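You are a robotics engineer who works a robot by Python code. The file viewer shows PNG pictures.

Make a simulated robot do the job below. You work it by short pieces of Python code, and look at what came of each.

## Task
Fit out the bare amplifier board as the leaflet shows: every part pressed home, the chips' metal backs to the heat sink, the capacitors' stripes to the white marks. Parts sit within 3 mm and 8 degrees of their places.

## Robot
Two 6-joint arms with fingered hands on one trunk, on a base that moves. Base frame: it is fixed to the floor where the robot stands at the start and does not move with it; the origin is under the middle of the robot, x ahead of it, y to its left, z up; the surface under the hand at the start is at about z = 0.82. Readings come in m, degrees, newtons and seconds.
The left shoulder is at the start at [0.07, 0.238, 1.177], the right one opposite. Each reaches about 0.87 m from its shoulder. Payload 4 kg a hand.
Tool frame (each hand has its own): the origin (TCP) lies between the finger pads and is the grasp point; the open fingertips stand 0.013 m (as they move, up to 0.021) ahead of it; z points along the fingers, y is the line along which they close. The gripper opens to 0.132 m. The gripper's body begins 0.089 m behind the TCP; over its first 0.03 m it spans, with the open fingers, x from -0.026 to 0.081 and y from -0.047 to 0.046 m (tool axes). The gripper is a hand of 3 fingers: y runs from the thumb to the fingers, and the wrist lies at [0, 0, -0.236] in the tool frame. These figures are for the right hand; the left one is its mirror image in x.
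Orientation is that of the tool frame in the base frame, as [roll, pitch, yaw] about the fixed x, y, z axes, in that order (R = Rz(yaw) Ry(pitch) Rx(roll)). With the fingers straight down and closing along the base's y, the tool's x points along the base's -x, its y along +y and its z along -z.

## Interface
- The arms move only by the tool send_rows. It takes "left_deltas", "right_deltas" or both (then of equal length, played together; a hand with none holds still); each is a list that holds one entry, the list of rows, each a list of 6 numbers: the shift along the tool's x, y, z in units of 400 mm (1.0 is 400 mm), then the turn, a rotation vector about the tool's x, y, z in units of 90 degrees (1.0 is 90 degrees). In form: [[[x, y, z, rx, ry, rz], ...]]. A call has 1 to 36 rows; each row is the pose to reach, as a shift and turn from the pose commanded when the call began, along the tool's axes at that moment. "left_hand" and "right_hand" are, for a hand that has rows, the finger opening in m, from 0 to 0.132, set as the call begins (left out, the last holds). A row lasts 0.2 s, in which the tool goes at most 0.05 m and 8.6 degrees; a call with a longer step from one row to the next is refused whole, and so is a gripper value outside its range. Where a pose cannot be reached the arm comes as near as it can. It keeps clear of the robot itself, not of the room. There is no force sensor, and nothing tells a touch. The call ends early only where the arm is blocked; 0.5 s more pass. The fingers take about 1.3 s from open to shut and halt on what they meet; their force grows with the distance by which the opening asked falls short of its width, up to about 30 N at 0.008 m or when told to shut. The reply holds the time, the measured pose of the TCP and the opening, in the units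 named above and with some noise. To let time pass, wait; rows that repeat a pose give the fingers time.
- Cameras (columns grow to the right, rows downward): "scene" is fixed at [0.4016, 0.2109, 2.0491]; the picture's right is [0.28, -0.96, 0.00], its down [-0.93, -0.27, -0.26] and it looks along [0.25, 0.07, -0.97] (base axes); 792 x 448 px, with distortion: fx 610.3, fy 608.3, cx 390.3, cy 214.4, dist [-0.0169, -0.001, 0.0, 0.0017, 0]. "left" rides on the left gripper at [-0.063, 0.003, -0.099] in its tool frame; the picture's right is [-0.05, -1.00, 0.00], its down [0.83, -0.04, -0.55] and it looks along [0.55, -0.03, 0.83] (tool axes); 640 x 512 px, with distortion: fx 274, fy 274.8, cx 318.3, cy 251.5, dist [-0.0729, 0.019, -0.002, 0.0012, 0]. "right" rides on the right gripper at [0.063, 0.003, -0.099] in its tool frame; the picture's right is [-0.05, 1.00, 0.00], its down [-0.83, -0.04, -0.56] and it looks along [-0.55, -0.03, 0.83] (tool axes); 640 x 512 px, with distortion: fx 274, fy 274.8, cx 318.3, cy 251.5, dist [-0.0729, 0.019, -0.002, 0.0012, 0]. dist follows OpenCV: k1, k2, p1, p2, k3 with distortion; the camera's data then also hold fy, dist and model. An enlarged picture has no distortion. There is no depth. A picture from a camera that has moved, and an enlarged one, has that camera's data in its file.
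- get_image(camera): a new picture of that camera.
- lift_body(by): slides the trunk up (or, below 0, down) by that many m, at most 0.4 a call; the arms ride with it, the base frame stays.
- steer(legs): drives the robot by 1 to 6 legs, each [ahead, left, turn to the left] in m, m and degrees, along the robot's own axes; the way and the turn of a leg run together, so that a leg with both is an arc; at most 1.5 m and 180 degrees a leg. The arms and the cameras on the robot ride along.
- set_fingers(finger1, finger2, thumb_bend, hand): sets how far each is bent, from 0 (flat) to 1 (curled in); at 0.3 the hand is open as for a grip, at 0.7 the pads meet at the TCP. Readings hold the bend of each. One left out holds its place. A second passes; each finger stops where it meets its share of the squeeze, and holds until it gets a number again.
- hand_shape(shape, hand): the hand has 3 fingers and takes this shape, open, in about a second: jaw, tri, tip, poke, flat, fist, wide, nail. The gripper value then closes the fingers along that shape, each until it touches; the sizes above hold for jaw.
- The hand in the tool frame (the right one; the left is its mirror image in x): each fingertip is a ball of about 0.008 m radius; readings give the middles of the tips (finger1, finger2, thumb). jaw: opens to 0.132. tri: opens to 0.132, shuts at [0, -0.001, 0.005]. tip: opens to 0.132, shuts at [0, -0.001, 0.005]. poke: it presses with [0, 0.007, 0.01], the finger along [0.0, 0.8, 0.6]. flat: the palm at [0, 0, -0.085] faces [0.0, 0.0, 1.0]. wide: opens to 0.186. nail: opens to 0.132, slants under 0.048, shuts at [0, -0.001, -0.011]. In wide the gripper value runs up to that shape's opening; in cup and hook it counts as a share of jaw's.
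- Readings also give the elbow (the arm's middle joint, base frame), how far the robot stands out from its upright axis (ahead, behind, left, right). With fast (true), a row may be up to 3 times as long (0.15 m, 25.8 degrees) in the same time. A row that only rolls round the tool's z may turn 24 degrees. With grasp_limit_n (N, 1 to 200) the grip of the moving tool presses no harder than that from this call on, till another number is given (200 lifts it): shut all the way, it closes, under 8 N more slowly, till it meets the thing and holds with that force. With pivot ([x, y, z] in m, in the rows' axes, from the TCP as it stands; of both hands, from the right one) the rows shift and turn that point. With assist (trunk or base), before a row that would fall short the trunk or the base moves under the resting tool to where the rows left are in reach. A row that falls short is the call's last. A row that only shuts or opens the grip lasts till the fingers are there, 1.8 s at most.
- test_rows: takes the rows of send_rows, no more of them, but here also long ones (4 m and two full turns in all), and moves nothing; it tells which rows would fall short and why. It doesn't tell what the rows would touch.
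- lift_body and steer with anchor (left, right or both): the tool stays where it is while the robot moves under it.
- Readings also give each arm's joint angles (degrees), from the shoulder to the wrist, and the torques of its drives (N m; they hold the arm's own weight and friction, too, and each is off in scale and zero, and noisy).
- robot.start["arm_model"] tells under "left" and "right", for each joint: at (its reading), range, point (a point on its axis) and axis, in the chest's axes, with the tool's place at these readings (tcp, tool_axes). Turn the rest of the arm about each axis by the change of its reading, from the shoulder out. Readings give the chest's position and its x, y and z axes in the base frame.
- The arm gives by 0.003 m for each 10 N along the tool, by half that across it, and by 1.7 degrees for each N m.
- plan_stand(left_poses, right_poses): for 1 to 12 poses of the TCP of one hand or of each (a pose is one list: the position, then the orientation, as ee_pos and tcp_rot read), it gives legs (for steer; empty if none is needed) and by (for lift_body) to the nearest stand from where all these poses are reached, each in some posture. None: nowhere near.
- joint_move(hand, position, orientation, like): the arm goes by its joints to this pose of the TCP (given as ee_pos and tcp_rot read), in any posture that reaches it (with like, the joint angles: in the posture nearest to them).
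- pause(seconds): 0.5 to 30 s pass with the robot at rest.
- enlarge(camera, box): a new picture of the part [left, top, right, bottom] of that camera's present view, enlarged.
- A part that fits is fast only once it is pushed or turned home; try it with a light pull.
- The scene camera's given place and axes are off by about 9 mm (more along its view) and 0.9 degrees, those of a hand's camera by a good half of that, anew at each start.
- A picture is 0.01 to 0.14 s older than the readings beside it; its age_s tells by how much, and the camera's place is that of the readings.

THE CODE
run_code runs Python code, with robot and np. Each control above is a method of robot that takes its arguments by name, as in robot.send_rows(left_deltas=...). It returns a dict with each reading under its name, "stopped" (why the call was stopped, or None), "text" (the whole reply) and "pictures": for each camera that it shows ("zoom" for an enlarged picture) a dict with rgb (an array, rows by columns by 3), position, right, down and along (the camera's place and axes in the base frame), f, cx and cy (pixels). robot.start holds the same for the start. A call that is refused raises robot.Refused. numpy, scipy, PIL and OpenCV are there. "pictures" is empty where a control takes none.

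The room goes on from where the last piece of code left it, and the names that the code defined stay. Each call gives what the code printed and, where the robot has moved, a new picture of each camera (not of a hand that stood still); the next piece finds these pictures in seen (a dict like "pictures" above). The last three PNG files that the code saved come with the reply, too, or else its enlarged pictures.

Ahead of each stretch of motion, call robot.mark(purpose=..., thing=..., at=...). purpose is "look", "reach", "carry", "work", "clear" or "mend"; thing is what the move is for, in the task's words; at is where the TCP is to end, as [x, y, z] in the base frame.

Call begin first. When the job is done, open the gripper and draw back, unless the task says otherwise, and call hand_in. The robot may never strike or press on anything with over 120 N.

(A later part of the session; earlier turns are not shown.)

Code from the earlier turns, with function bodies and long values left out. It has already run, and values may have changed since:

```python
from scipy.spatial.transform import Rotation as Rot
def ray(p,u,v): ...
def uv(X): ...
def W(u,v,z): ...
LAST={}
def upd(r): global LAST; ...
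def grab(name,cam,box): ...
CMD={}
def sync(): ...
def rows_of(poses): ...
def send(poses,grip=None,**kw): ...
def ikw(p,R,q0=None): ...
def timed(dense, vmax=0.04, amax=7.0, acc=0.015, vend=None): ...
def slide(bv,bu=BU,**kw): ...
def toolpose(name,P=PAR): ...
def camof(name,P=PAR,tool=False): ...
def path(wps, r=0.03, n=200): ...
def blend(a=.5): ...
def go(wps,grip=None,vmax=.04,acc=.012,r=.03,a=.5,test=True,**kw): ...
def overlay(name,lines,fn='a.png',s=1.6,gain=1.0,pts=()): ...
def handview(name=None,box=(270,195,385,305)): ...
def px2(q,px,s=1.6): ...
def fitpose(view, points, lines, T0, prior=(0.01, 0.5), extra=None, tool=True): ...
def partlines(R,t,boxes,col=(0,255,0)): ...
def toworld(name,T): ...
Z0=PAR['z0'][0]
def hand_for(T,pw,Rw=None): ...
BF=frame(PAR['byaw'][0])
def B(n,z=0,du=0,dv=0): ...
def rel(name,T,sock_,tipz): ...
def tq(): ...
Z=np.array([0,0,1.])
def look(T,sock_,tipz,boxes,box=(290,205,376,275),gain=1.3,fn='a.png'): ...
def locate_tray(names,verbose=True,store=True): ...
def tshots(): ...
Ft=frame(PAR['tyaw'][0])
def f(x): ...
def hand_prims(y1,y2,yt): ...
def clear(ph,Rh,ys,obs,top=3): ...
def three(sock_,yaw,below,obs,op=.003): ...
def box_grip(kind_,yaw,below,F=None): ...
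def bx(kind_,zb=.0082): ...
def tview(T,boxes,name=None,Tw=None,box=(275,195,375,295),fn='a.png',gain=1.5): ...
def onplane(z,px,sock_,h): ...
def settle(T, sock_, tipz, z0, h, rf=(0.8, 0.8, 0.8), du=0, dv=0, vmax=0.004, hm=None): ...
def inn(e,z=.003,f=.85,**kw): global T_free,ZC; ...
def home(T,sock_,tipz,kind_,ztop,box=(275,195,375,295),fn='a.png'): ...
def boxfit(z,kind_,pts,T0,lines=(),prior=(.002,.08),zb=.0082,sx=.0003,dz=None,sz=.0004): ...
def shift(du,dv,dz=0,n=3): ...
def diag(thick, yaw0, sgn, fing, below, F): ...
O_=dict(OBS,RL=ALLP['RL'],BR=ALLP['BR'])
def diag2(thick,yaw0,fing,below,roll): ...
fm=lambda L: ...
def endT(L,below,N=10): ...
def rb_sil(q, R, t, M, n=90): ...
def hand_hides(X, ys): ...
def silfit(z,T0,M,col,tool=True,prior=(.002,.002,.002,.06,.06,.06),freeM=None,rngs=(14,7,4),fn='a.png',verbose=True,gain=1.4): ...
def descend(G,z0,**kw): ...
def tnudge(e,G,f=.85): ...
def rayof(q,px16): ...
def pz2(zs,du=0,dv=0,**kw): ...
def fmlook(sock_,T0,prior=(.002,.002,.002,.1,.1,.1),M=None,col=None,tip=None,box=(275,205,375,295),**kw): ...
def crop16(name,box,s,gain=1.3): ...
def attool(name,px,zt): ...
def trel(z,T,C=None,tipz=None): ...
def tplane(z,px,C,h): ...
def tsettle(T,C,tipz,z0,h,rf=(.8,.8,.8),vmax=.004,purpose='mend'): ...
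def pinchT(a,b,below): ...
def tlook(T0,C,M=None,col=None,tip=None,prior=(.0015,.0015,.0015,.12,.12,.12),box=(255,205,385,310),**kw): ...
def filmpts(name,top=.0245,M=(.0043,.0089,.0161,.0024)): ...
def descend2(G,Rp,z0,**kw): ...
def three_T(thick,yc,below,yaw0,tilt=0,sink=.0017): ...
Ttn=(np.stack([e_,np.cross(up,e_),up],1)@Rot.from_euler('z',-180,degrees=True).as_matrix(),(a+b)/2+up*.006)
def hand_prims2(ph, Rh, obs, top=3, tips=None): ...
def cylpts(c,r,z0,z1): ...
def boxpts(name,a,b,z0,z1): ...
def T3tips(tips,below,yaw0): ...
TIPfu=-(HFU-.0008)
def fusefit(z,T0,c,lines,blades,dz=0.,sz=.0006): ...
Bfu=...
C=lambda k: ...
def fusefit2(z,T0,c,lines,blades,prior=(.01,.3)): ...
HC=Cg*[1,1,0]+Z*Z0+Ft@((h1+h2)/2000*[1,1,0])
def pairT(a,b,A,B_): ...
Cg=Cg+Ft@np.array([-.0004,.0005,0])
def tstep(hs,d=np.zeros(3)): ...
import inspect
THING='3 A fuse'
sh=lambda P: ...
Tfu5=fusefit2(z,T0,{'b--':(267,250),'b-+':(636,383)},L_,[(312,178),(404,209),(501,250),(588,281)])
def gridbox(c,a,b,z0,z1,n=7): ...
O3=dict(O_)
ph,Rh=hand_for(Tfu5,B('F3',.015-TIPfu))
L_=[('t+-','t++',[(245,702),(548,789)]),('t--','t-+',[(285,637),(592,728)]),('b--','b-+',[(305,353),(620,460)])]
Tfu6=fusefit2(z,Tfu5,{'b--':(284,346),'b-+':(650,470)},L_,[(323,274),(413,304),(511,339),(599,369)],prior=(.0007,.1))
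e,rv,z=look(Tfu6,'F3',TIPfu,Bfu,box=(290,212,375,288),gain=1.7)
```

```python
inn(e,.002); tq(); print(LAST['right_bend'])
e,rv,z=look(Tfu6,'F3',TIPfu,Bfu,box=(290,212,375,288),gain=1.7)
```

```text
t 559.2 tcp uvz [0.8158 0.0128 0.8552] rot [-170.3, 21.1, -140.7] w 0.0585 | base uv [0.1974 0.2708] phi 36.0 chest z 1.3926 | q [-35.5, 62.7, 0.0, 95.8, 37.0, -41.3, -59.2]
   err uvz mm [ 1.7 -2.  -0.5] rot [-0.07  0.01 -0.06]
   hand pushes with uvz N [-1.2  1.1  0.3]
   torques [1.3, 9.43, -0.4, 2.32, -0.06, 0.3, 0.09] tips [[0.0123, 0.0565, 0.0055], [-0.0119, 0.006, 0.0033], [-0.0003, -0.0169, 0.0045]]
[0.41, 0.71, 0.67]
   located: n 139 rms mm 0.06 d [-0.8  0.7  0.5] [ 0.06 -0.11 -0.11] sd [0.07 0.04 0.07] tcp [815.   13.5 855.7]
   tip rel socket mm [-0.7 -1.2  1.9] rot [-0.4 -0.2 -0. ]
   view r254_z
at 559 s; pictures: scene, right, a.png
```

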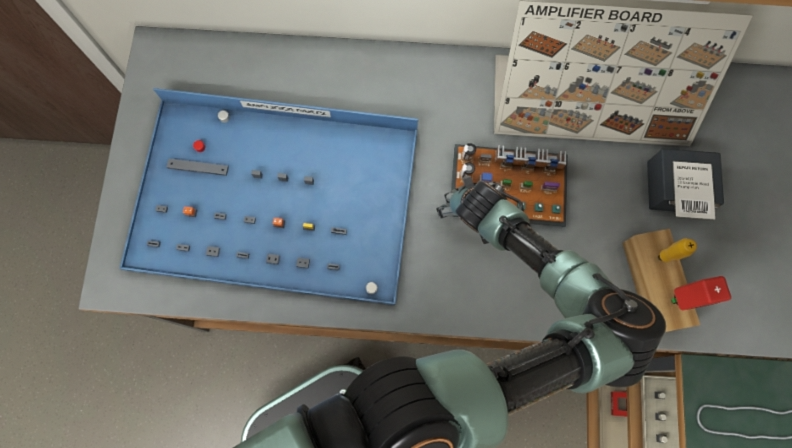

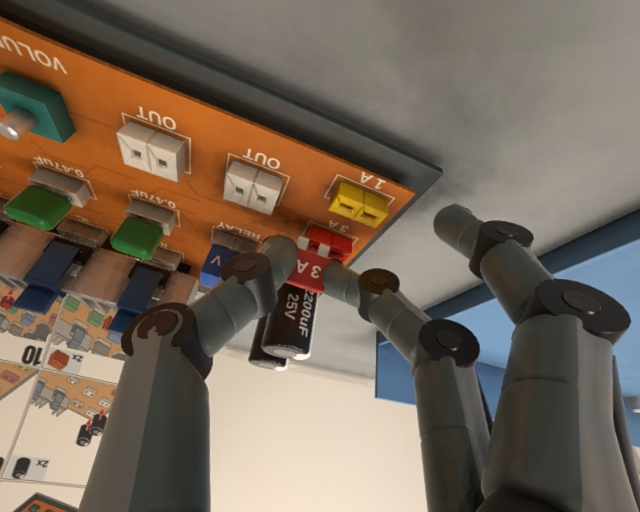

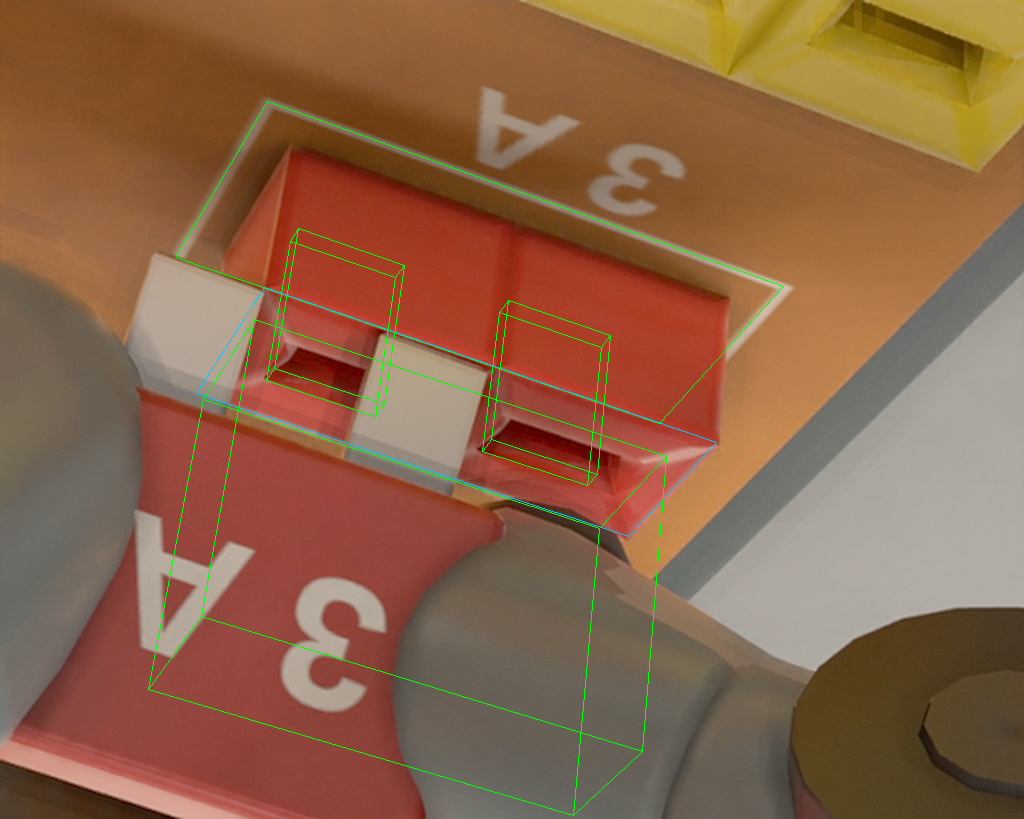

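```python
grab(z,'right',[270,220,365,305]); overlay(z,[],'a.png',gain=1.7)
```

```text
at 559 s; pictures: a.png
```

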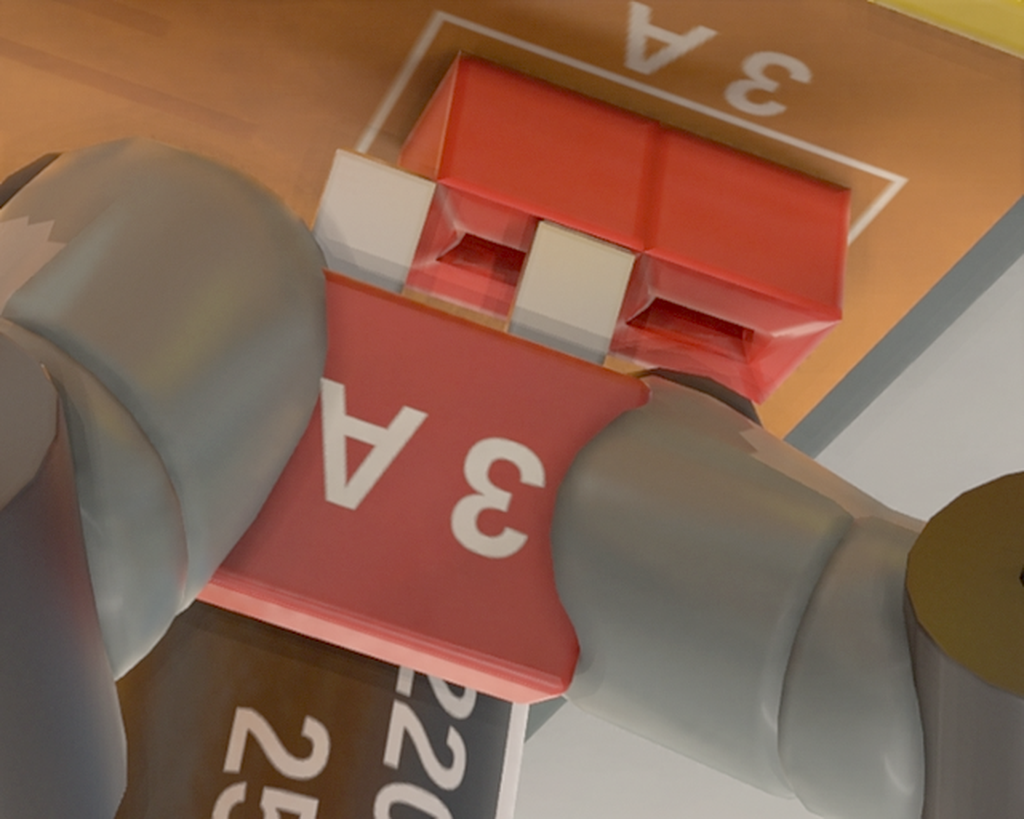

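```python
L_=[('t+-','t++',[(198,599),(520,702)]),('t--','t-+',[(215,578),(560,688)]),('b--','b-+',[(330,271),(630,373)])]
T0=(Tfu6[0]@Rot.from_euler('y',20,degrees=True).as_matrix(),Tfu6[1]+[0,-.005,-.003])
Tfu7=fusefit2(z,T0,{'b-+':(652,379)},L_,[(339,149),(436,183),(542,220),(636,254)])
overlay(z,partlines(*toworld(z,Tfu7),Bfu),'a.png',gain=1.7); rel(z,Tfu7,'F3',TIPfu); print(Tfu7[0].round(2))
t,R=toolpose(z); print([(BF.T@(t+R@np.array(x)-B('F3'))*1000).round(1) for x in LAST['right_fingertips']])
```

```text
res [-0.4  2.1 -0.2 -0.2  1.5 -0.2 -1.4 -1.8  1.1 -2.1 -1.1 -1.3  2.3  1.8 -2.5 -1.5 -0.2 -0.4  0.1 -0.3 -0.5 -0.2]
t mm [-10.5  -8.6  -3.7] sd [0.3 0.1 0.4] rot sd [1.1 0.8 0.9]
turn [ 3.1 -4.9  8.4] shift [ 3.2 -2.8  1.5] tips [array([-26.2,  51.1, -39.5]), array([ 2.1, 13.3, -9.2]), array([ -0.9, -12.3,  -9.5])]
   tip rel socket mm [-2.1 -7.2  6.6] rot [ 4.1 14.9  7.7]
[[-0.76 -0.36 -0.54]
 [-0.22  0.93 -0.31]
 [ 0.61 -0.11 -0.78]]
[array([-38.1,  40.5,   0.6]), array([ 1.5,  5.5, 19.3]), array([  1.7, -20.1,  17.6])]
at 559 s; pictures: a.png
```

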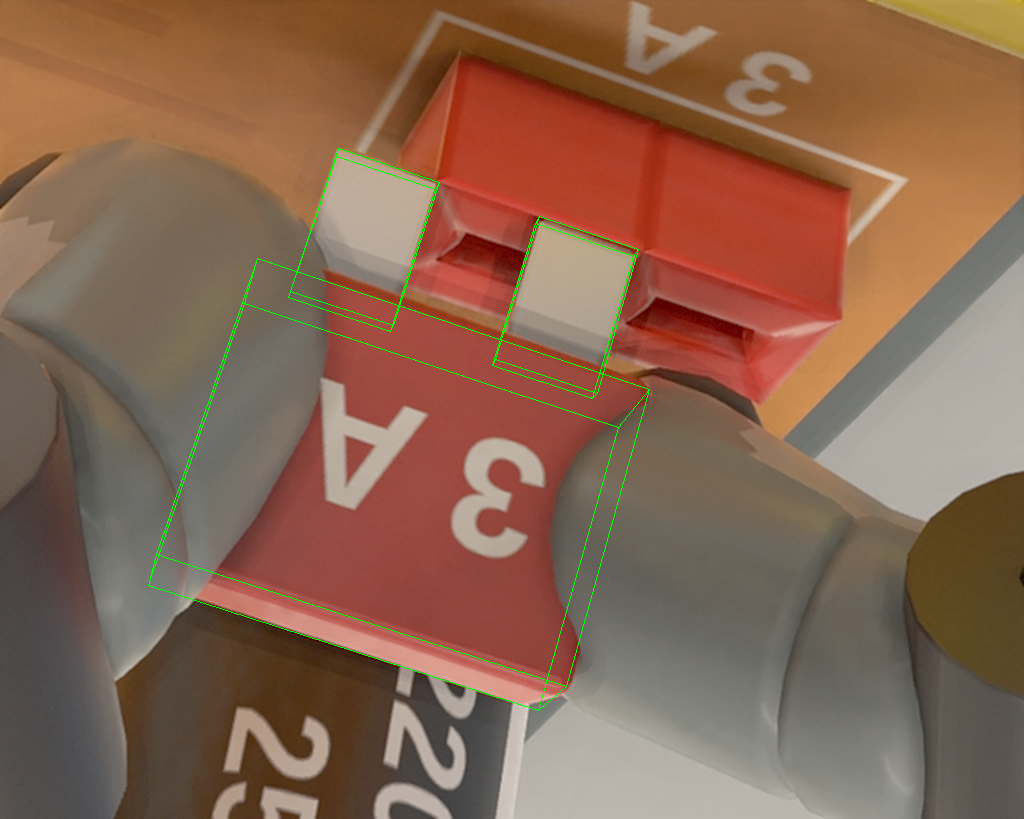

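```python
robot.mark(purpose='mend',thing=THING,at=list(CMD['p']*[1,1,0]+Z*.925))
go([(CMD['p']*[1,1,0]+Z*.925,CMD['R'])],vmax=.02,acc=.004,a=0,test=False); tq()
z=tview(Tfu7,Bfu,name=handview(),box=(270,220,365,305),gain=1.7); print(z)
print(Ttn[0].round(2),Ttn[1]*1000, uv(HC),uv(Cg))
```

```text
t 560.8 tcp uvz [0.8146 0.0143 0.8925] rot [-170.4, 21.1, -140.7] w 0.0502 | base uv [0.1974 0.2709] phi 36.0 chest z 1.3939 | q [-54.6, 89.7, 0.0, 102.2, 32.6, -29.2, -25.3]
   err uvz mm [  0.5  -0.5 -32.5] rot [ 0.01  0.05 -0.03]
clock: 560.8
left_ee_pos: [0.0657, 0.7468, 1.3721]
left_tcp_rot: [-180.0, -0.1, -132.6]
left_gripper_width: 0.1321
left_shape: jaw
left_bend: [0.3, 0.3, 0.3]
left_fingertips: [[-0.0116, 0.074, 0.0048], [0.0116, 0.0747, 0.0052], [-0.0001, -0.0748, 0.0037]]
left_joint angles: [33.2, 120.8, 0.0, 130.8, -46.5, 97.7, -55.5]
left_joint torques: [2.47, 7.68, 0.01, -3.48, -0.02, 0.08, 0.05]
left_elbow: [-0.2348, 0.658, 1.5445]
right_ee_pos: [0.796, 0.1736, 0.8925]
right_tcp_rot: [-170.4, 21.1, -140.7]
right_gripper_width: 0.0502
right_shape: fingers
right_bend: [0.41, 0.66, 0.69]
right_fingertips: [[0.0123, 0.0565, 0.0055], [-0.0119, 0.0144, 0.0061], [-0.0004, -0.0086, 0.0024]]
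right_joint angles: [-54.6, 89.7, 0.0, 102.2, 32.6, -29.2, -25.3]
right_joint torques: [4.2, 6.98, -0.3, -0.17, -0.17, -0.04, 0.02]
right_elbow: [0.6099, -0.0103, 1.3672]
right hand out of reach, approached as far as the arm can: row 5 (row 5: the arm can't take that pose from this posture; short by 0.004 m and 0.0 degrees)
right joints allow a turn about the tool's z of: [200.0, -150.0]
trunk travel left (down, up): [-0.84, 0.1]
robot x, y, heading: [0.1405, 0.3043, 47.3]
stands out: [0.374, 0.266, 0.593, 0.623]
chest position: [0.1432, 0.3051, 1.3939]
chest axes: [[0.6773, 0.7357, -0.001], [-0.7357, 0.6773, 0.0004], [0.001, 0.0005, 1.0]]
   torques [4.2, 6.98, -0.3, -0.17, -0.17, -0.04, 0.02] tips [[0.0123, 0.0565, 0.0055], [-0.0119, 0.0144, 0.0061], [-0.0004, -0.0086, 0.0024]]
r255_z
[[-0.   -1.    0.  ]
 [-1.    0.   -0.09]
 [ 0.09 -0.   -1.  ]] [ 0.     -4.3674 -2.6231] [0.7247 0.5167 0.8246] [0.7243 0.5172 0.8472]
at 561 s; pictures: scene, right, a.png
```

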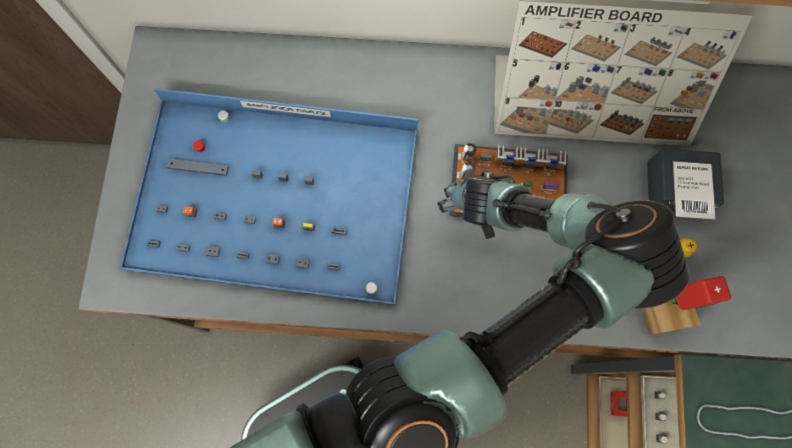

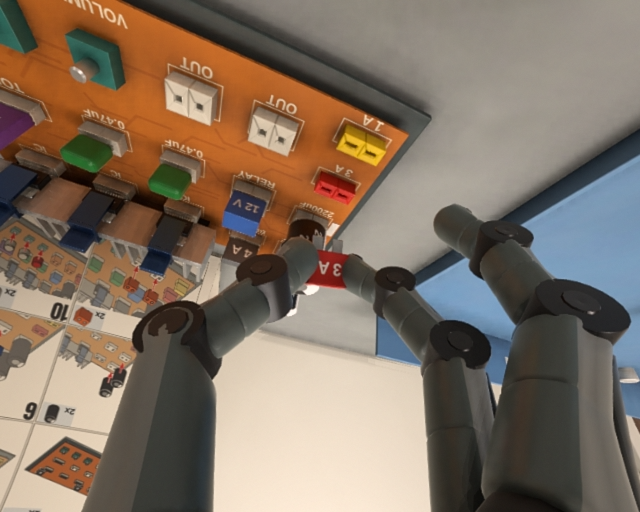

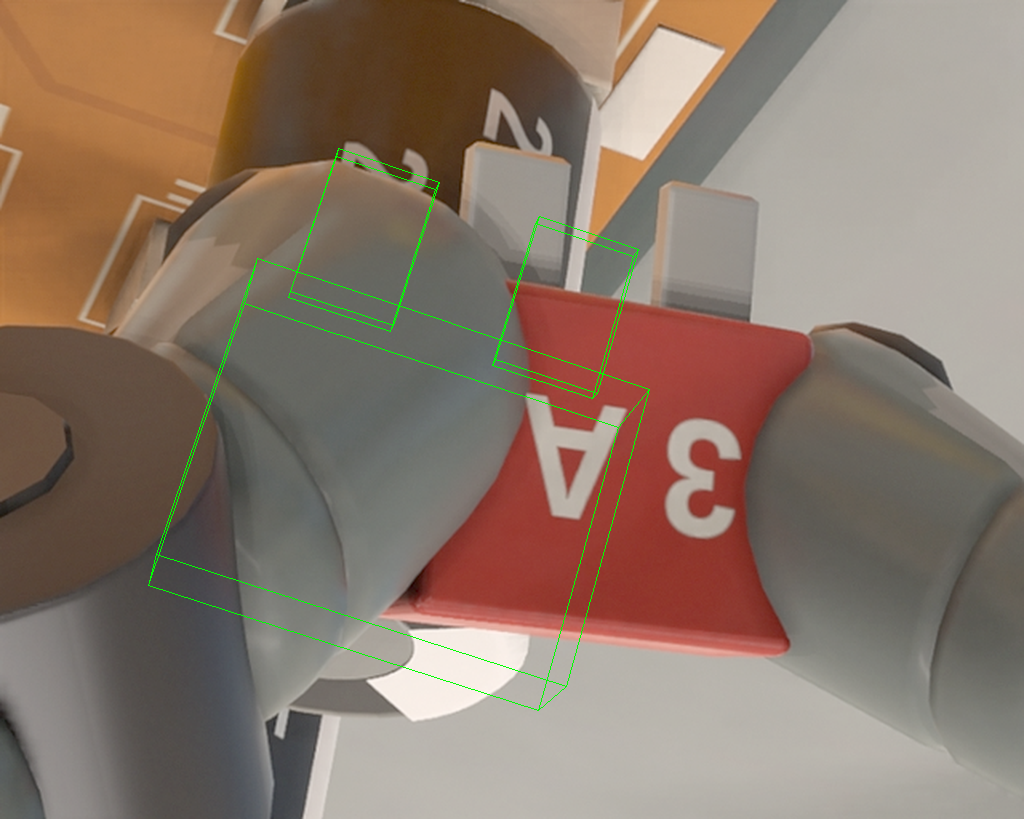

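```python
sync()
L_=[('t+-','t++',[(385,615),(765,656)]),('t--','t-+',[(425,601),(780,642)]),('b--','b-+',[(512,281),(795,329)])]
T0=(Tfu7[0]@Rot.from_euler('x',-10,degrees=True).as_matrix(),Tfu7[1]+[0,.009,0])
Tfu8=fusefit2(z,T0,{'b-+':(813,332)},L_,[(470,142),(571,158),(663,181),(758,197)])
overlay(z,partlines(*toworld(z,Tfu8),Bfu),'a.png',gain=1.7); print(Tfu8[0].round(2))
```

```text
res [ 0.7  0.8  0.4 -0.2 -1.   0.9  0.6 -1.6 -0.6 -1.1  0.1 -0.8  0.9  0.7 -1.3 -0.7 -0.2  0.1  0.2  0.5  0.4  0.5]
t mm [-12.6   1.8  -1.6] sd [0.3 0.1 0.4] rot sd [1.  0.6 0.8]
turn [ -3.8   4.4 -12.9] shift [ 2.5  2.  -0.7] tips [array([-34.5,  41.4, -27.5]), array([-0.8, 12.8, -7.4]), array([ -0.8, -13.1, -10. ])]
[[-0.64 -0.38 -0.67]
 [-0.42  0.9  -0.1 ]
 [ 0.64  0.22 -0.74]]
at 561 s; pictures: a.png
```

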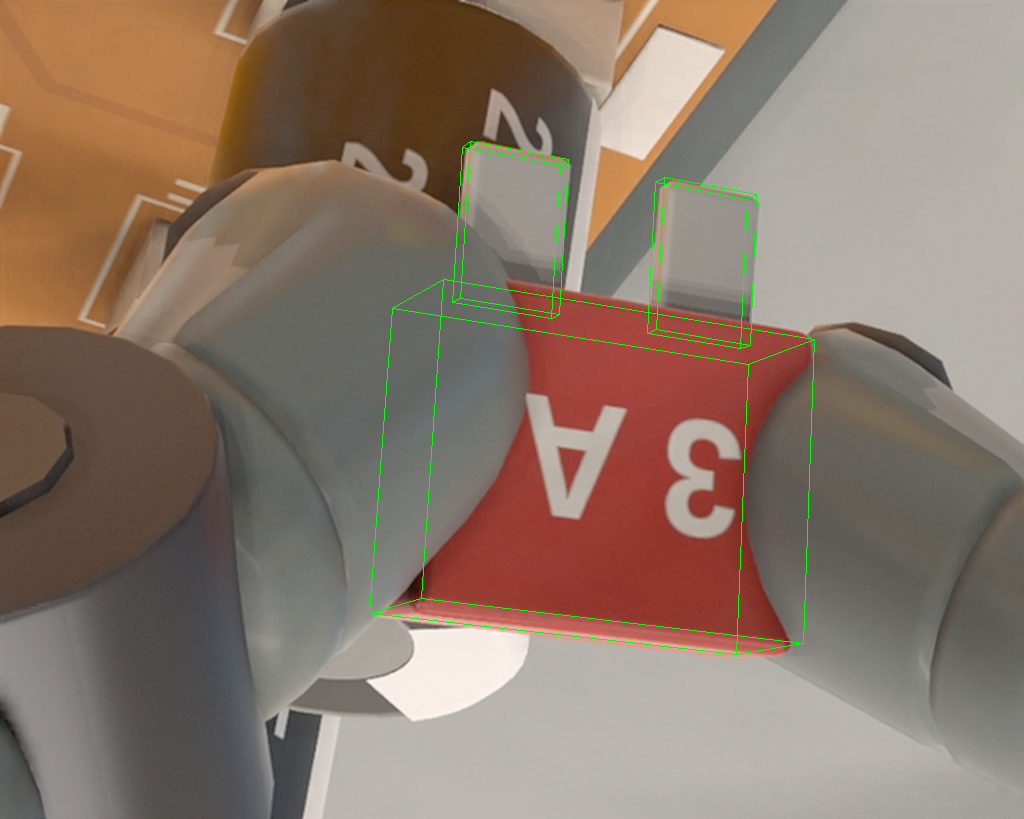

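```python
def holder_pose(T,C,tipz,h,rho):
    Rw=Ft@Rot.from_euler('y',rho,degrees=True).as_matrix(); pw=C*[1,1,0]+Z*(Z0+h)-Rw@[0,0,tipz]; Rh=Rw@T[0].T; return pw-Rh@T[1],Rh
ph,Rh=holder_pose(Tfu8,HC,TIPfu,.018,15); print(uv(ph),Rot.from_matrix(Rh).as_euler('xyz',degrees=True))
g=uv(ph); wps=[(W(.79,.12,.905),CMD['R']),(W(g[0],g[1]-(.3965-.2709),.905),Rh)]
poses=timed(path(wps,.04),vmax=.04,acc=.007); print(len(poses),robot.test_rows(right_deltas=[rows_of(poses)])['text'])
```

```text
[0.7217 0.5107 0.8562] [ 179.3403   28.7469 -144.5768]
16 every row is in reach
right fingertips at the last pose, as now bent (base frame): [[0.592, 0.559, 0.898], [0.634, 0.538, 0.908], [0.638, 0.512, 0.905]]
at 561 s; pictures: scene
```

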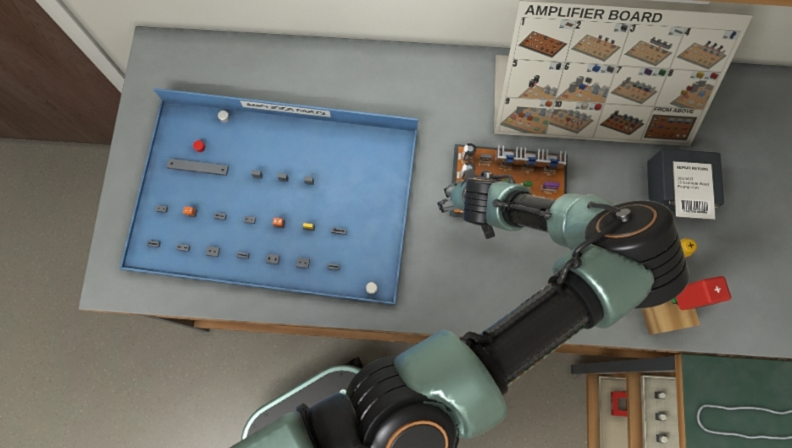

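```python
robot.mark(purpose='mend',thing=THING,at=list(ph))
send(poses); blend(0); tq(); slide(.3965); tq()
upd(robot.set_fingers(finger1=.69,hand='right')); tq()
go([(ph+Z*.015,Rh),(ph,Rh)],vmax=.018,acc=.005,a=0,r=.005); tq(); print(LAST['right_bend'])
t,R=locate_tray(tshots()); z=tview(Tfu8,Bfu,box=(275,190,385,290),gain=1.7); print(z)
```

```text
t 565.0 tcp uvz [0.7202 0.384  0.9091] rot [179.4, 28.6, -144.7] w 0.0504 | base uv [0.1974 0.2708] phi 36.0 chest z 1.394 | q [-6.7, -9.6, 0.0, 109.6, -13.4, -74.3, -81.4]
   err uvz mm [-1.5 -1.1  4.1] rot [-0.11  0.11 -0.15]
   torques [5.53, -2.51, -0.38, 6.14, -0.04, 0.22, 0.09] tips [[0.0123, 0.0565, 0.0055], [-0.0126, 0.0148, 0.0066], [-0.0003, -0.0078, 0.0024]]
t 566.9 tcp uvz [0.7195 0.5111 0.9085] rot [179.4, 28.6, -144.7] w 0.0504 | base uv [0.1977 0.3954] phi 36.0 chest z 1.3939 | q [-6.8, -9.6, 0.0, 109.8, -13.2, -74.3, -81.3]
   torques [4.9, -2.48, -0.33, 6.32, -0.04, 0.3, 0.13] tips [[0.0123, 0.0565, 0.0055], [-0.0126, 0.0148, 0.0066], [-0.0003, -0.0078, 0.0024]]
   torques [5.88, -2.69, -0.38, 6.12, -0.13, 0.32, 0.08] tips [[0.012, 0.0223, 0.0078], [-0.0121, 0.0156, 0.0084], [0.0003, -0.0063, 0.0006]]
t 570.7 tcp uvz [0.7219 0.5124 0.8576] rot [179.2, 28.5, -144.6] w 0.0042 | base uv [0.1977 0.3951] phi 36.0 chest z 1.3935 | q [-6.9, -8.0, 0.0, 100.6, -12.7, -65.4, -78.7]
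   err uvz mm [0.2 1.6 1.4] rot [0.01 0.28 0.04]
   torques [5.82, -1.85, -0.35, 5.87, -0.06, 0.26, 0.1] tips [[0.0117, 0.0101, 0.0049], [-0.0121, 0.0169, 0.0074], [0.0002, -0.0038, 0.0002]]
[0.69, 0.63, 0.7]
   tray: n 82 rms mm 0.14 d [-0.4  1.  -0.6] [-0.06 -0.03 -0.14] sd [0.12 0.1  0.08] tcp [721.5 513.4 857. ]
r256_z
at 571 s; pictures: scene, right, left, a.png
```

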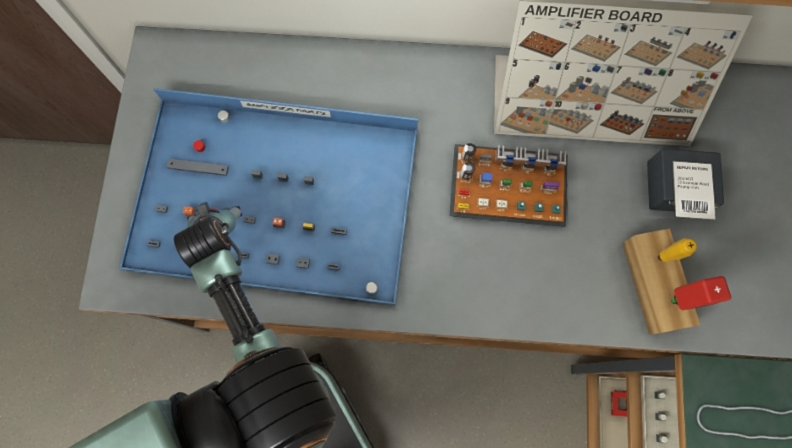

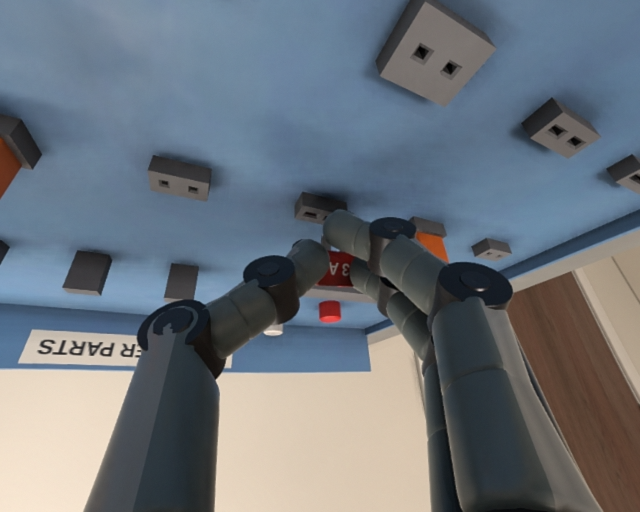

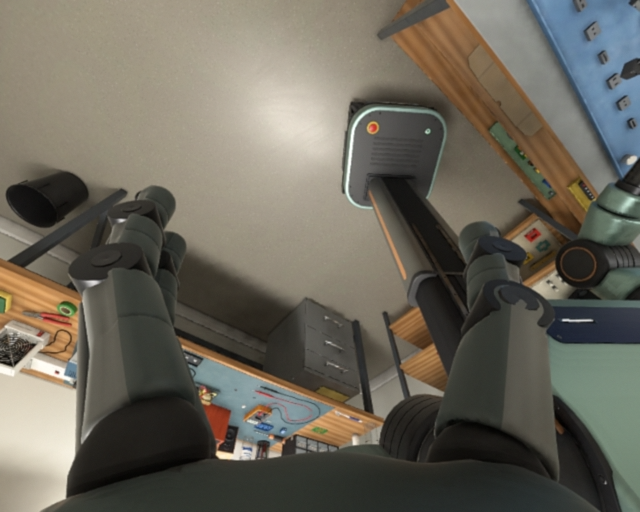

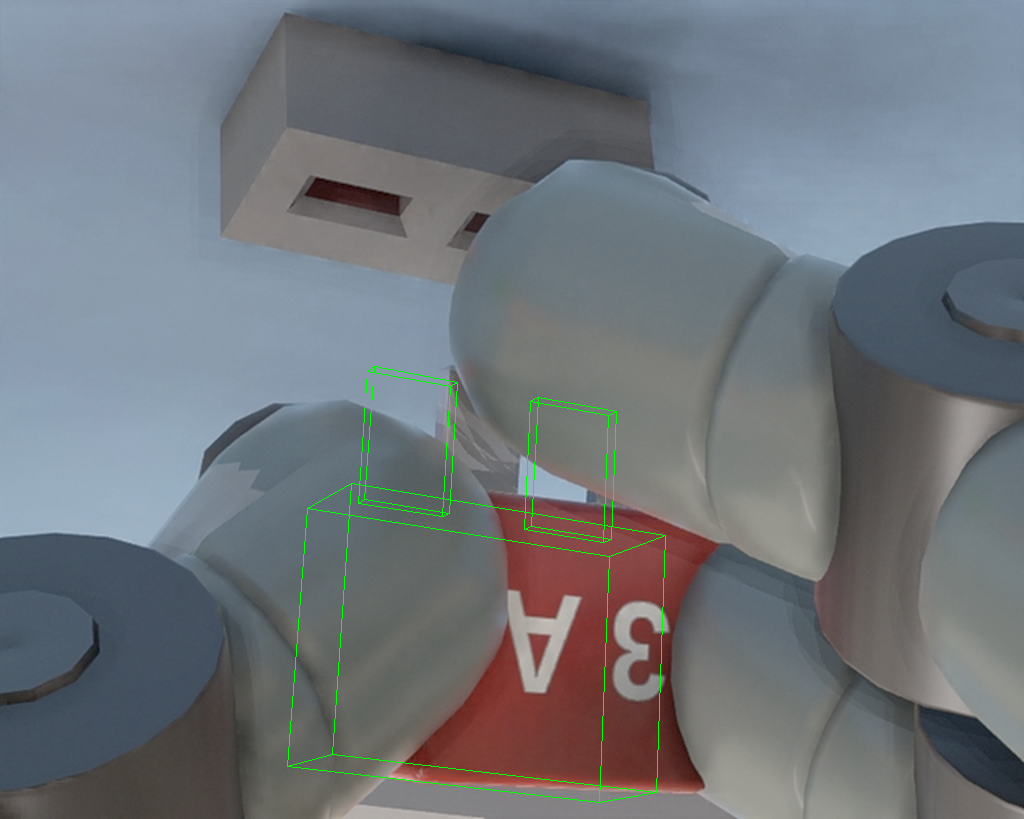

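```python
def onface(z,T,px,axis=0,val=-.0033):
    q=camof(z,tool=True); o,d=ray(q,*px2(q,px)); o=T[0].T@(o-T[1]); d=T[0].T@d; return o+d*(val-o[axis])/d[axis]
LA=[onface('r255_z',Tfu8,px) for px in [(526,393),(627,408),(551,516),(578,519)]]; print(np.round(LA,4))
grab(z,'right',[305,228,370,292]); overlay(z,[],'a.png',gain=1.8)
```

```text
[[-0.0033 -0.0051 -0.0097]
 [-0.0033 -0.0001 -0.0097]
 [-0.0033 -0.0035 -0.0043]
 [-0.0033 -0.0022 -0.0044]]
at 571 s; pictures: a.png
```

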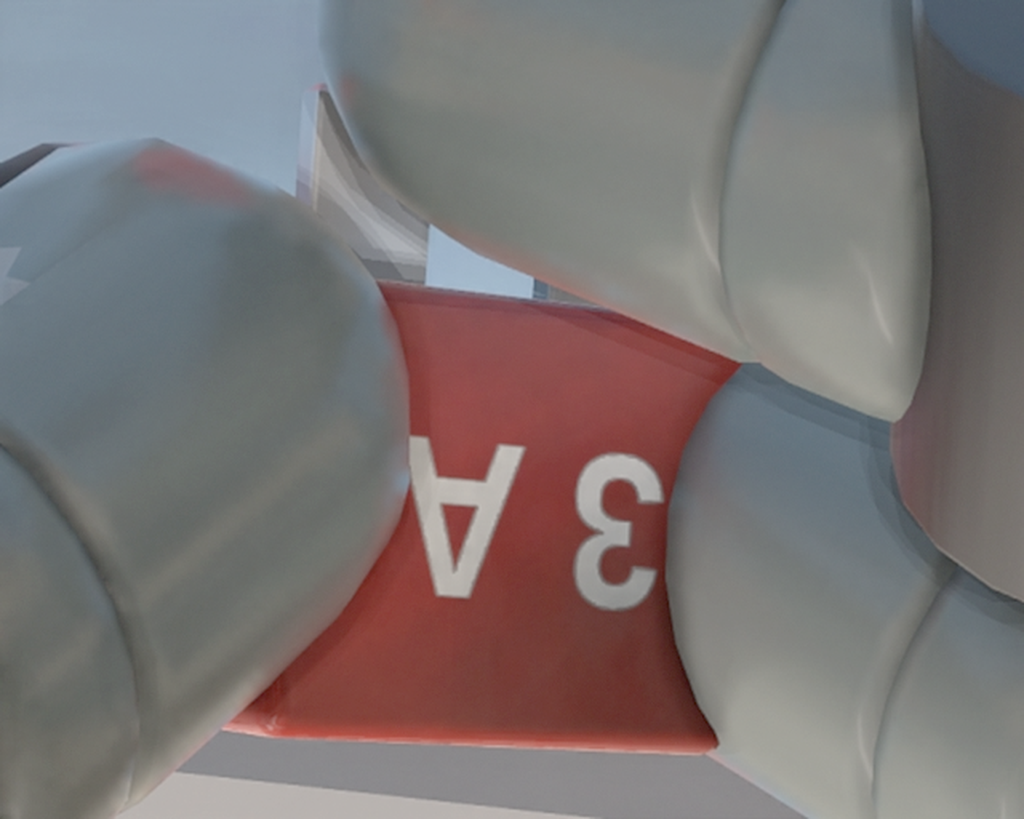

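```python
def tipfix(R,t):
    out=[]
    for p_ in LAST['right_fingertips'][1:]:
        x=R.T@(np.array(p_)-t); out+=[x[0]/.001]
    return out
bl=lambda y,zz:(-.0005,y,zz)
P_=[(LA[1],(525,447)),(LA[2],(438,596)),(LA[3],(470,598)),(C('t--'),(270,736)),(bl(-.0075,TIPfu),(321,84))]
Ls=[(bl(-.0025,TIPfu),bl(-.0025,-.0143),px) for px in [(428,228),(425,283)]]+[(bl(.0025,TIPfu),bl(.0025,-.0143),(549,290))]+[(C('b--'),C('b-+'),px) for px in [(385,281),(600,305)]]+[(C('t--'),C('t-+'),px) for px in [(300,736),(700,752)]]+[(C('t--'),C('t+-'),(228,730))]
Tfu9=fitpose(z,P_,Ls,(Tfu8[0],Tfu8[1]+[0,.004,0]),prior=(.005,.2),extra=tipfix)
overlay(z,partlines(*toworld(z,Tfu9),Bfu),'a.png',gain=1.7); print(Tfu9[0].round(2),[(Tfu9[0].T@(np.array(x)-Tfu9[1])*1000).round(1) for x in LAST['right_fingertips']])
e,rv=trel(z,Tfu9,HC,TIPfu); t,R=toolpose(z); print([(Ft.T@(t+R@np.array(x)-HC)*1000).round(1) for x in LAST['right_fingertips']])
```

```text
res [ 1.1  0.5 -1.6  3.7 -0.9  3.4  2.4 -2.7 -4.6 -4.5  1.5  1.8  0.5 -2.4 -2.8  2.2  2.3 -1.3  0.1 -0.1 -0.2  0.5  0.7  0.4  0.7  0.5]
t mm [-12.2   5.5  -2.6] sd [0.2 0.1 0.3] rot sd [0.4 0.6 0.5]
[[-0.51 -0.4  -0.76]
 [-0.53  0.84 -0.09]
 [ 0.68  0.36 -0.64]] [array([ -9.5,  -3. , -23.4]), array([ 0.7, 13.2, -7.5]), array([  0.5, -11.8, -10.4])]
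   tip rel holder mm [-5.   4.2 20.3] rot [-5.2 21.7 -7.1]
[array([-14.7,   2.4,  22.6]), array([ 2.3, 18. , 31.8]), array([-1.5, -6.8, 32.1])]
at 571 s; pictures: a.png
```

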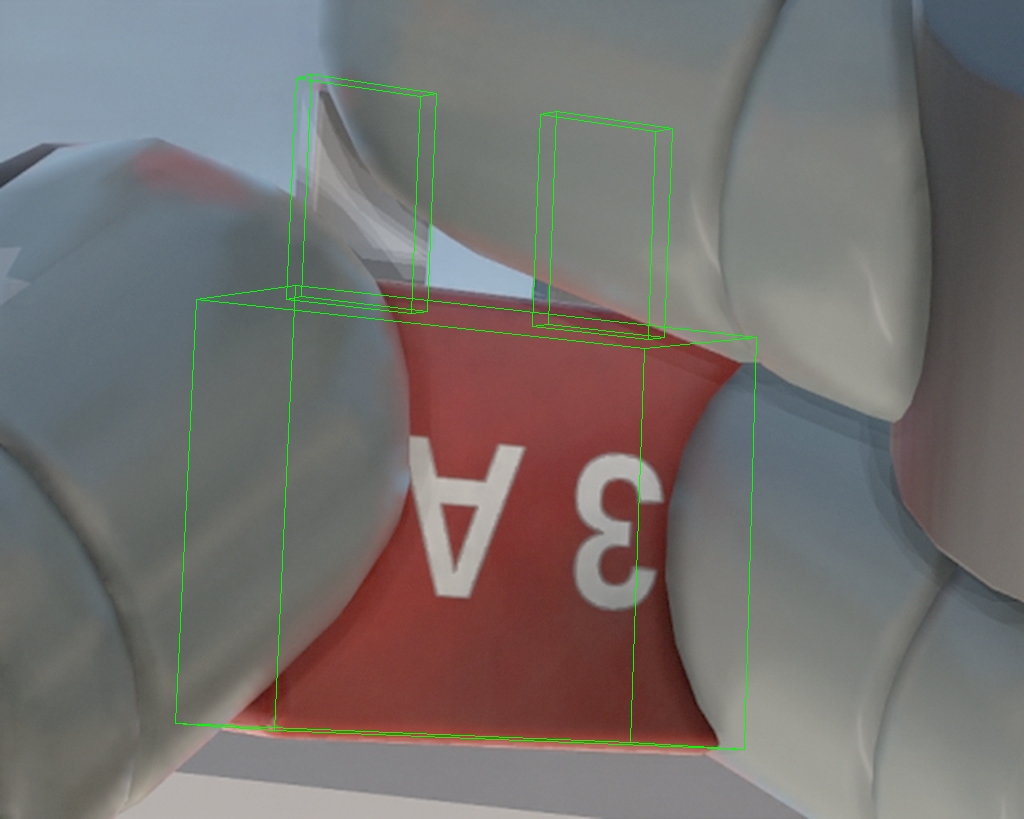

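```python
ph,Rh=holder_pose(Tfu9,HC+Ft@[.009,0,0],TIPfu,.0125,35); robot.mark(purpose='mend',thing=THING,at=list(ph))
upd(robot.set_fingers(finger1=.43,hand='right')); tq()
go([(ph,Rh)],vmax=.012,acc=.004,a=0,grasp_limit_n=13); tq(); print(LAST['right_bend'])
t,R=locate_tray(tshots()); z=tview(Tfu9,Bfu,box=(275,190,385,290),gain=1.7); print(z)
print([(Ft.T@(t+R@np.array(x)-HC)*1000).round(1) for x in LAST['right_fingertips']])
```

```text
torques [5.23, -2.5, -0.37, 6.14, -0.12, 0.3, 0.06] tips [[0.0121, 0.0499, 0.0061], [-0.0121, 0.0169, 0.0074], [0.0001, -0.0052, 0.0004]]
t 573.5 tcp uvz [0.739  0.5096 0.8481] rot [165.8, 19.3, -144.9] w 0.0517 | base uv [0.1977 0.3951] phi 36.0 chest z 1.3935 | q [-0.3, 5.6, 0.0, 93.8, 15.9, -72.0, -81.0]
   err uvz mm [0.2 1.8 0.8] rot [0.15 0.28 0.09]
   torques [7.12, 0.77, -0.39, 5.94, 0.15, 0.16, 0.09] tips [[0.0122, 0.0523, 0.0043], [-0.0119, 0.0105, 0.0062], [-0.0004, -0.0133, 0.0039]]
[0.43, 0.68, 0.67]
   tray: n 70 rms mm 0.17 d [-0.6  1.  -0.4] [ 0.04  0.01 -0.08] sd [0.11 0.12 0.14] tcp [738.4 510.6 847.7]
r257_z
[array([-21.1,  35. ,  27.2]), array([20.1, 10.1, 23.7]), array([ 21.4, -15.4,  16.5])]
at 573 s; pictures: scene, right, a.png
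```

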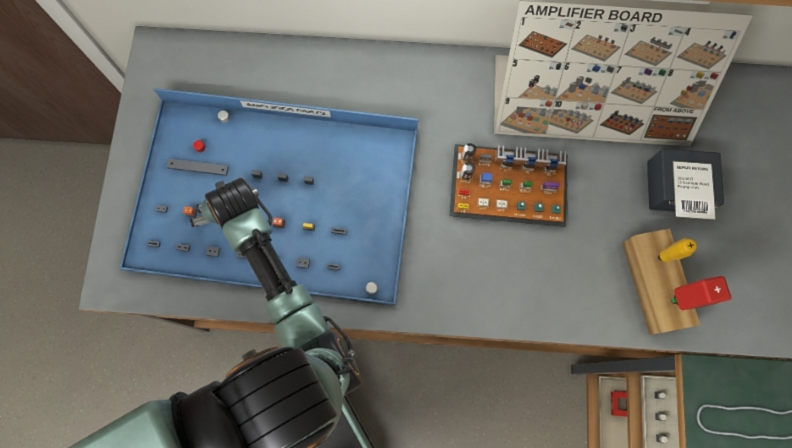

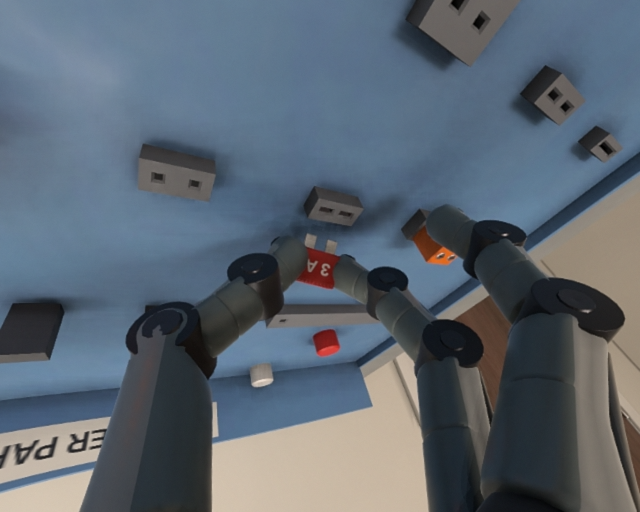

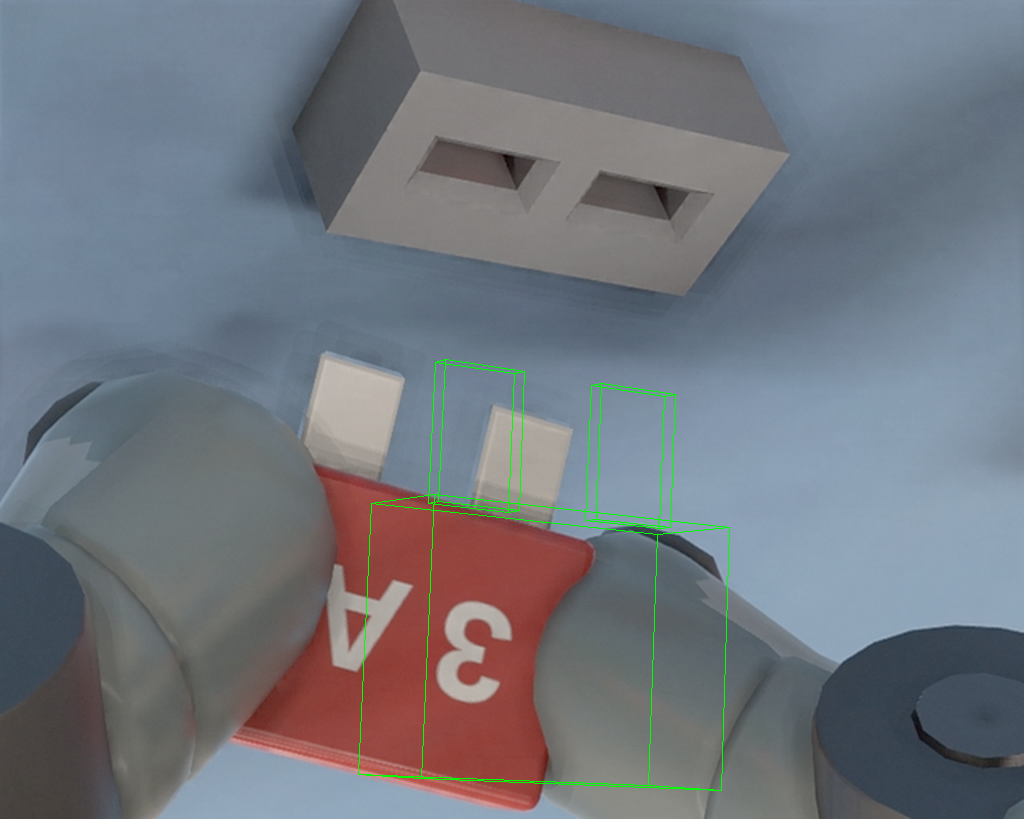

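```python
def fusefit3(z,T0,A,c,lines,blades,prior=(.006,.25)):
    P=[(X,px) for X,px in zip(LA,A) if px]+[(C(k),px) for k,px in c.items()]+[(bl(y,TIPfu),px) for y,px in zip((-.0075,-.0025,.0025,.0075),blades) if px]
    T=fitpose(z,P,[(C(k1),C(k2),px) for k1,k2,pp in lines for px in pp],T0,prior=prior,extra=tipfix)
    print(T[0].round(2),[(T[0].T@(np.array(x)-T[1])*1000).round(1) for x in LAST['right_fingertips']]); return T
Tfu10=fusefit3(z,Tfu7,[None,(414,584),(332,665),(358,671)],{'b-+':(598,544)},[('b--','b-+',[(318,464),(580,539)]),('t--','t-+',[(240,732),(520,803)]),('t+-','t++',[(233,741),(520,810)])],[(324,351),(406,376),(494,405),(574,429)])
e,rv=trel(z,Tfu10,HC,TIPfu)
for px in [(421,70),(790,153),(686,296),(328,231),(437,137),(561,161),(600,171),(713,194),(567,218),(678,242)]: print(px,tplane(z,px,HC,.0077))
overlay(z,partlines(*toworld(z,Tfu10),Bfu),'a.png',gain=1.7)
```

```text
res [ 0.8  0.9  0.3  0.7 -0.8  0.6 -0.4  0.9 -0.1 -0.1  1.3 -0.  -0.9 -2.1  0.2 -2.  -1.2 -0.9  2.2  1.8 -0.5 -2.5 -0.3  0.8  0.5  0.3  0.6  0.1  0.4
 -1.8]
t mm [-12.1  -4.1  -0.8] sd [0.3 0.1 0.4] rot sd [0.6 0.7 0.7]
[[-0.66 -0.39 -0.64]
 [-0.29  0.92 -0.25]
 [ 0.69  0.02 -0.72]] [array([-29.1,  42.7, -33.6]), array([ 0.4, 13.5, -8.9]), array([ -1.8, -12.9,  -8.5])]
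   tip rel holder mm [14.3  0.1  9. ] rot [16.7 31.3 11.6]
(421, 70) [ -5.5 -11.5   7.7]
(790, 153) [-5.4 11.6  7.7]
(686, 296) [ 5.6 11.7  7.7]
(328, 231) [  5.4 -11.4   7.7]
(437, 137) [-1.8 -8.6  7.7]
(561, 161) [-1.9 -1.2  7.7]
(600, 171) [-1.8  1.4  7.7]
(713, 194) [-1.8  8.8  7.7]
(567, 218) [1.7 1.3 7.7]
(678, 242) [1.9 8.8 7.7]
at 573 s; pictures: a.png
```

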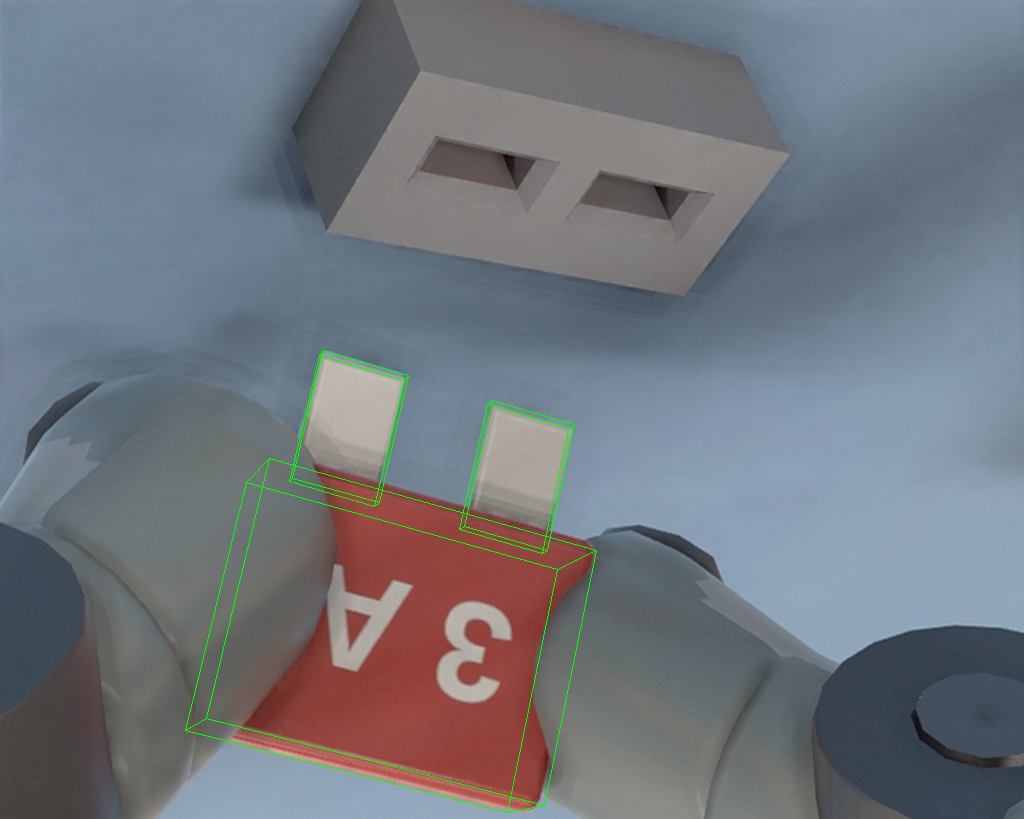

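```python
def to_pose(T,z0,Rw1,tipw,tipz,via=None,vmax=.005,purpose='mend',**kw):
    # move so that the held part gets the attitude Rw1 and its tip the place tipw, from the located pose of view z0
    t,Rr=toolpose(z0); Rw,pw=toworld(z0,T); dR=Rw1@Rw.T; tip=pw+Rw@[0,0,tipz]; p=CMD['p'].copy(); R=CMD['R']
    f=lambda X:(p+(X-dR@(tip-t))-t,dR@R)
    wps=[f(X) for X in (via or [])+[tipw]]; robot.mark(purpose=purpose,thing=THING,at=list(wps[-1][0])); go(wps,vmax=vmax,acc=.002,a=0,r=.001,test=False,**kw)
Ry=lambda a:Rot.from_euler('y',a,degrees=True).as_matrix()
to_pose(Tfu10,z,Ft@Ry(37),HC+Ft@[.008,0,.0048],TIPfu,via=[HC+Ft@[.011,0,.0085]]); tq()
t,R=locate_tray(tshots()); z=tview(Tfu10,Bfu,box=(280,200,375,290),gain=1.7); e,rv=trel(z,Tfu10,HC,TIPfu)
print([(Ft.T@(t+R@np.array(x)-HC)*1000).round(1) for x in LAST['right_fingertips']])
```

```text
t 575.2 tcp uvz [0.7337 0.5123 0.8447] rot [-178.3, 6.8, -147.0] w 0.0497 | base uv [0.1977 0.3951] phi 36.0 chest z 1.3935 | q [10.4, -4.2, 0.0, 84.2, -7.5, -88.3, -75.2]
   err uvz mm [ 0.1 -0.5  0.5] rot [ 0.16 -0.08 -0.02]
   torques [8.73, -1.64, -0.3, 5.72, 0.0, -0.08, 0.02] tips [[0.0122, 0.0523, 0.0043], [-0.0128, 0.0125, 0.0069], [-0.0005, -0.0107, 0.0033]]
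   tray: n 62 rms mm 0.18 d [-0.3  2.2  0. ] [-0.05  0.02 -0.07] sd [0.1  0.09 0.14] tcp [733.4 514.5 844.7]
   tip rel holder mm [ 8.3 -1.1  4.9] rot [-0.1 36.7 -0. ]
[array([-22.1,  41.5,  12.8]), array([16.5, 14.6, 14.4]), array([ 13.8, -11.6,  17.2])]
at 575 s; pictures: scene, right, a.png
```

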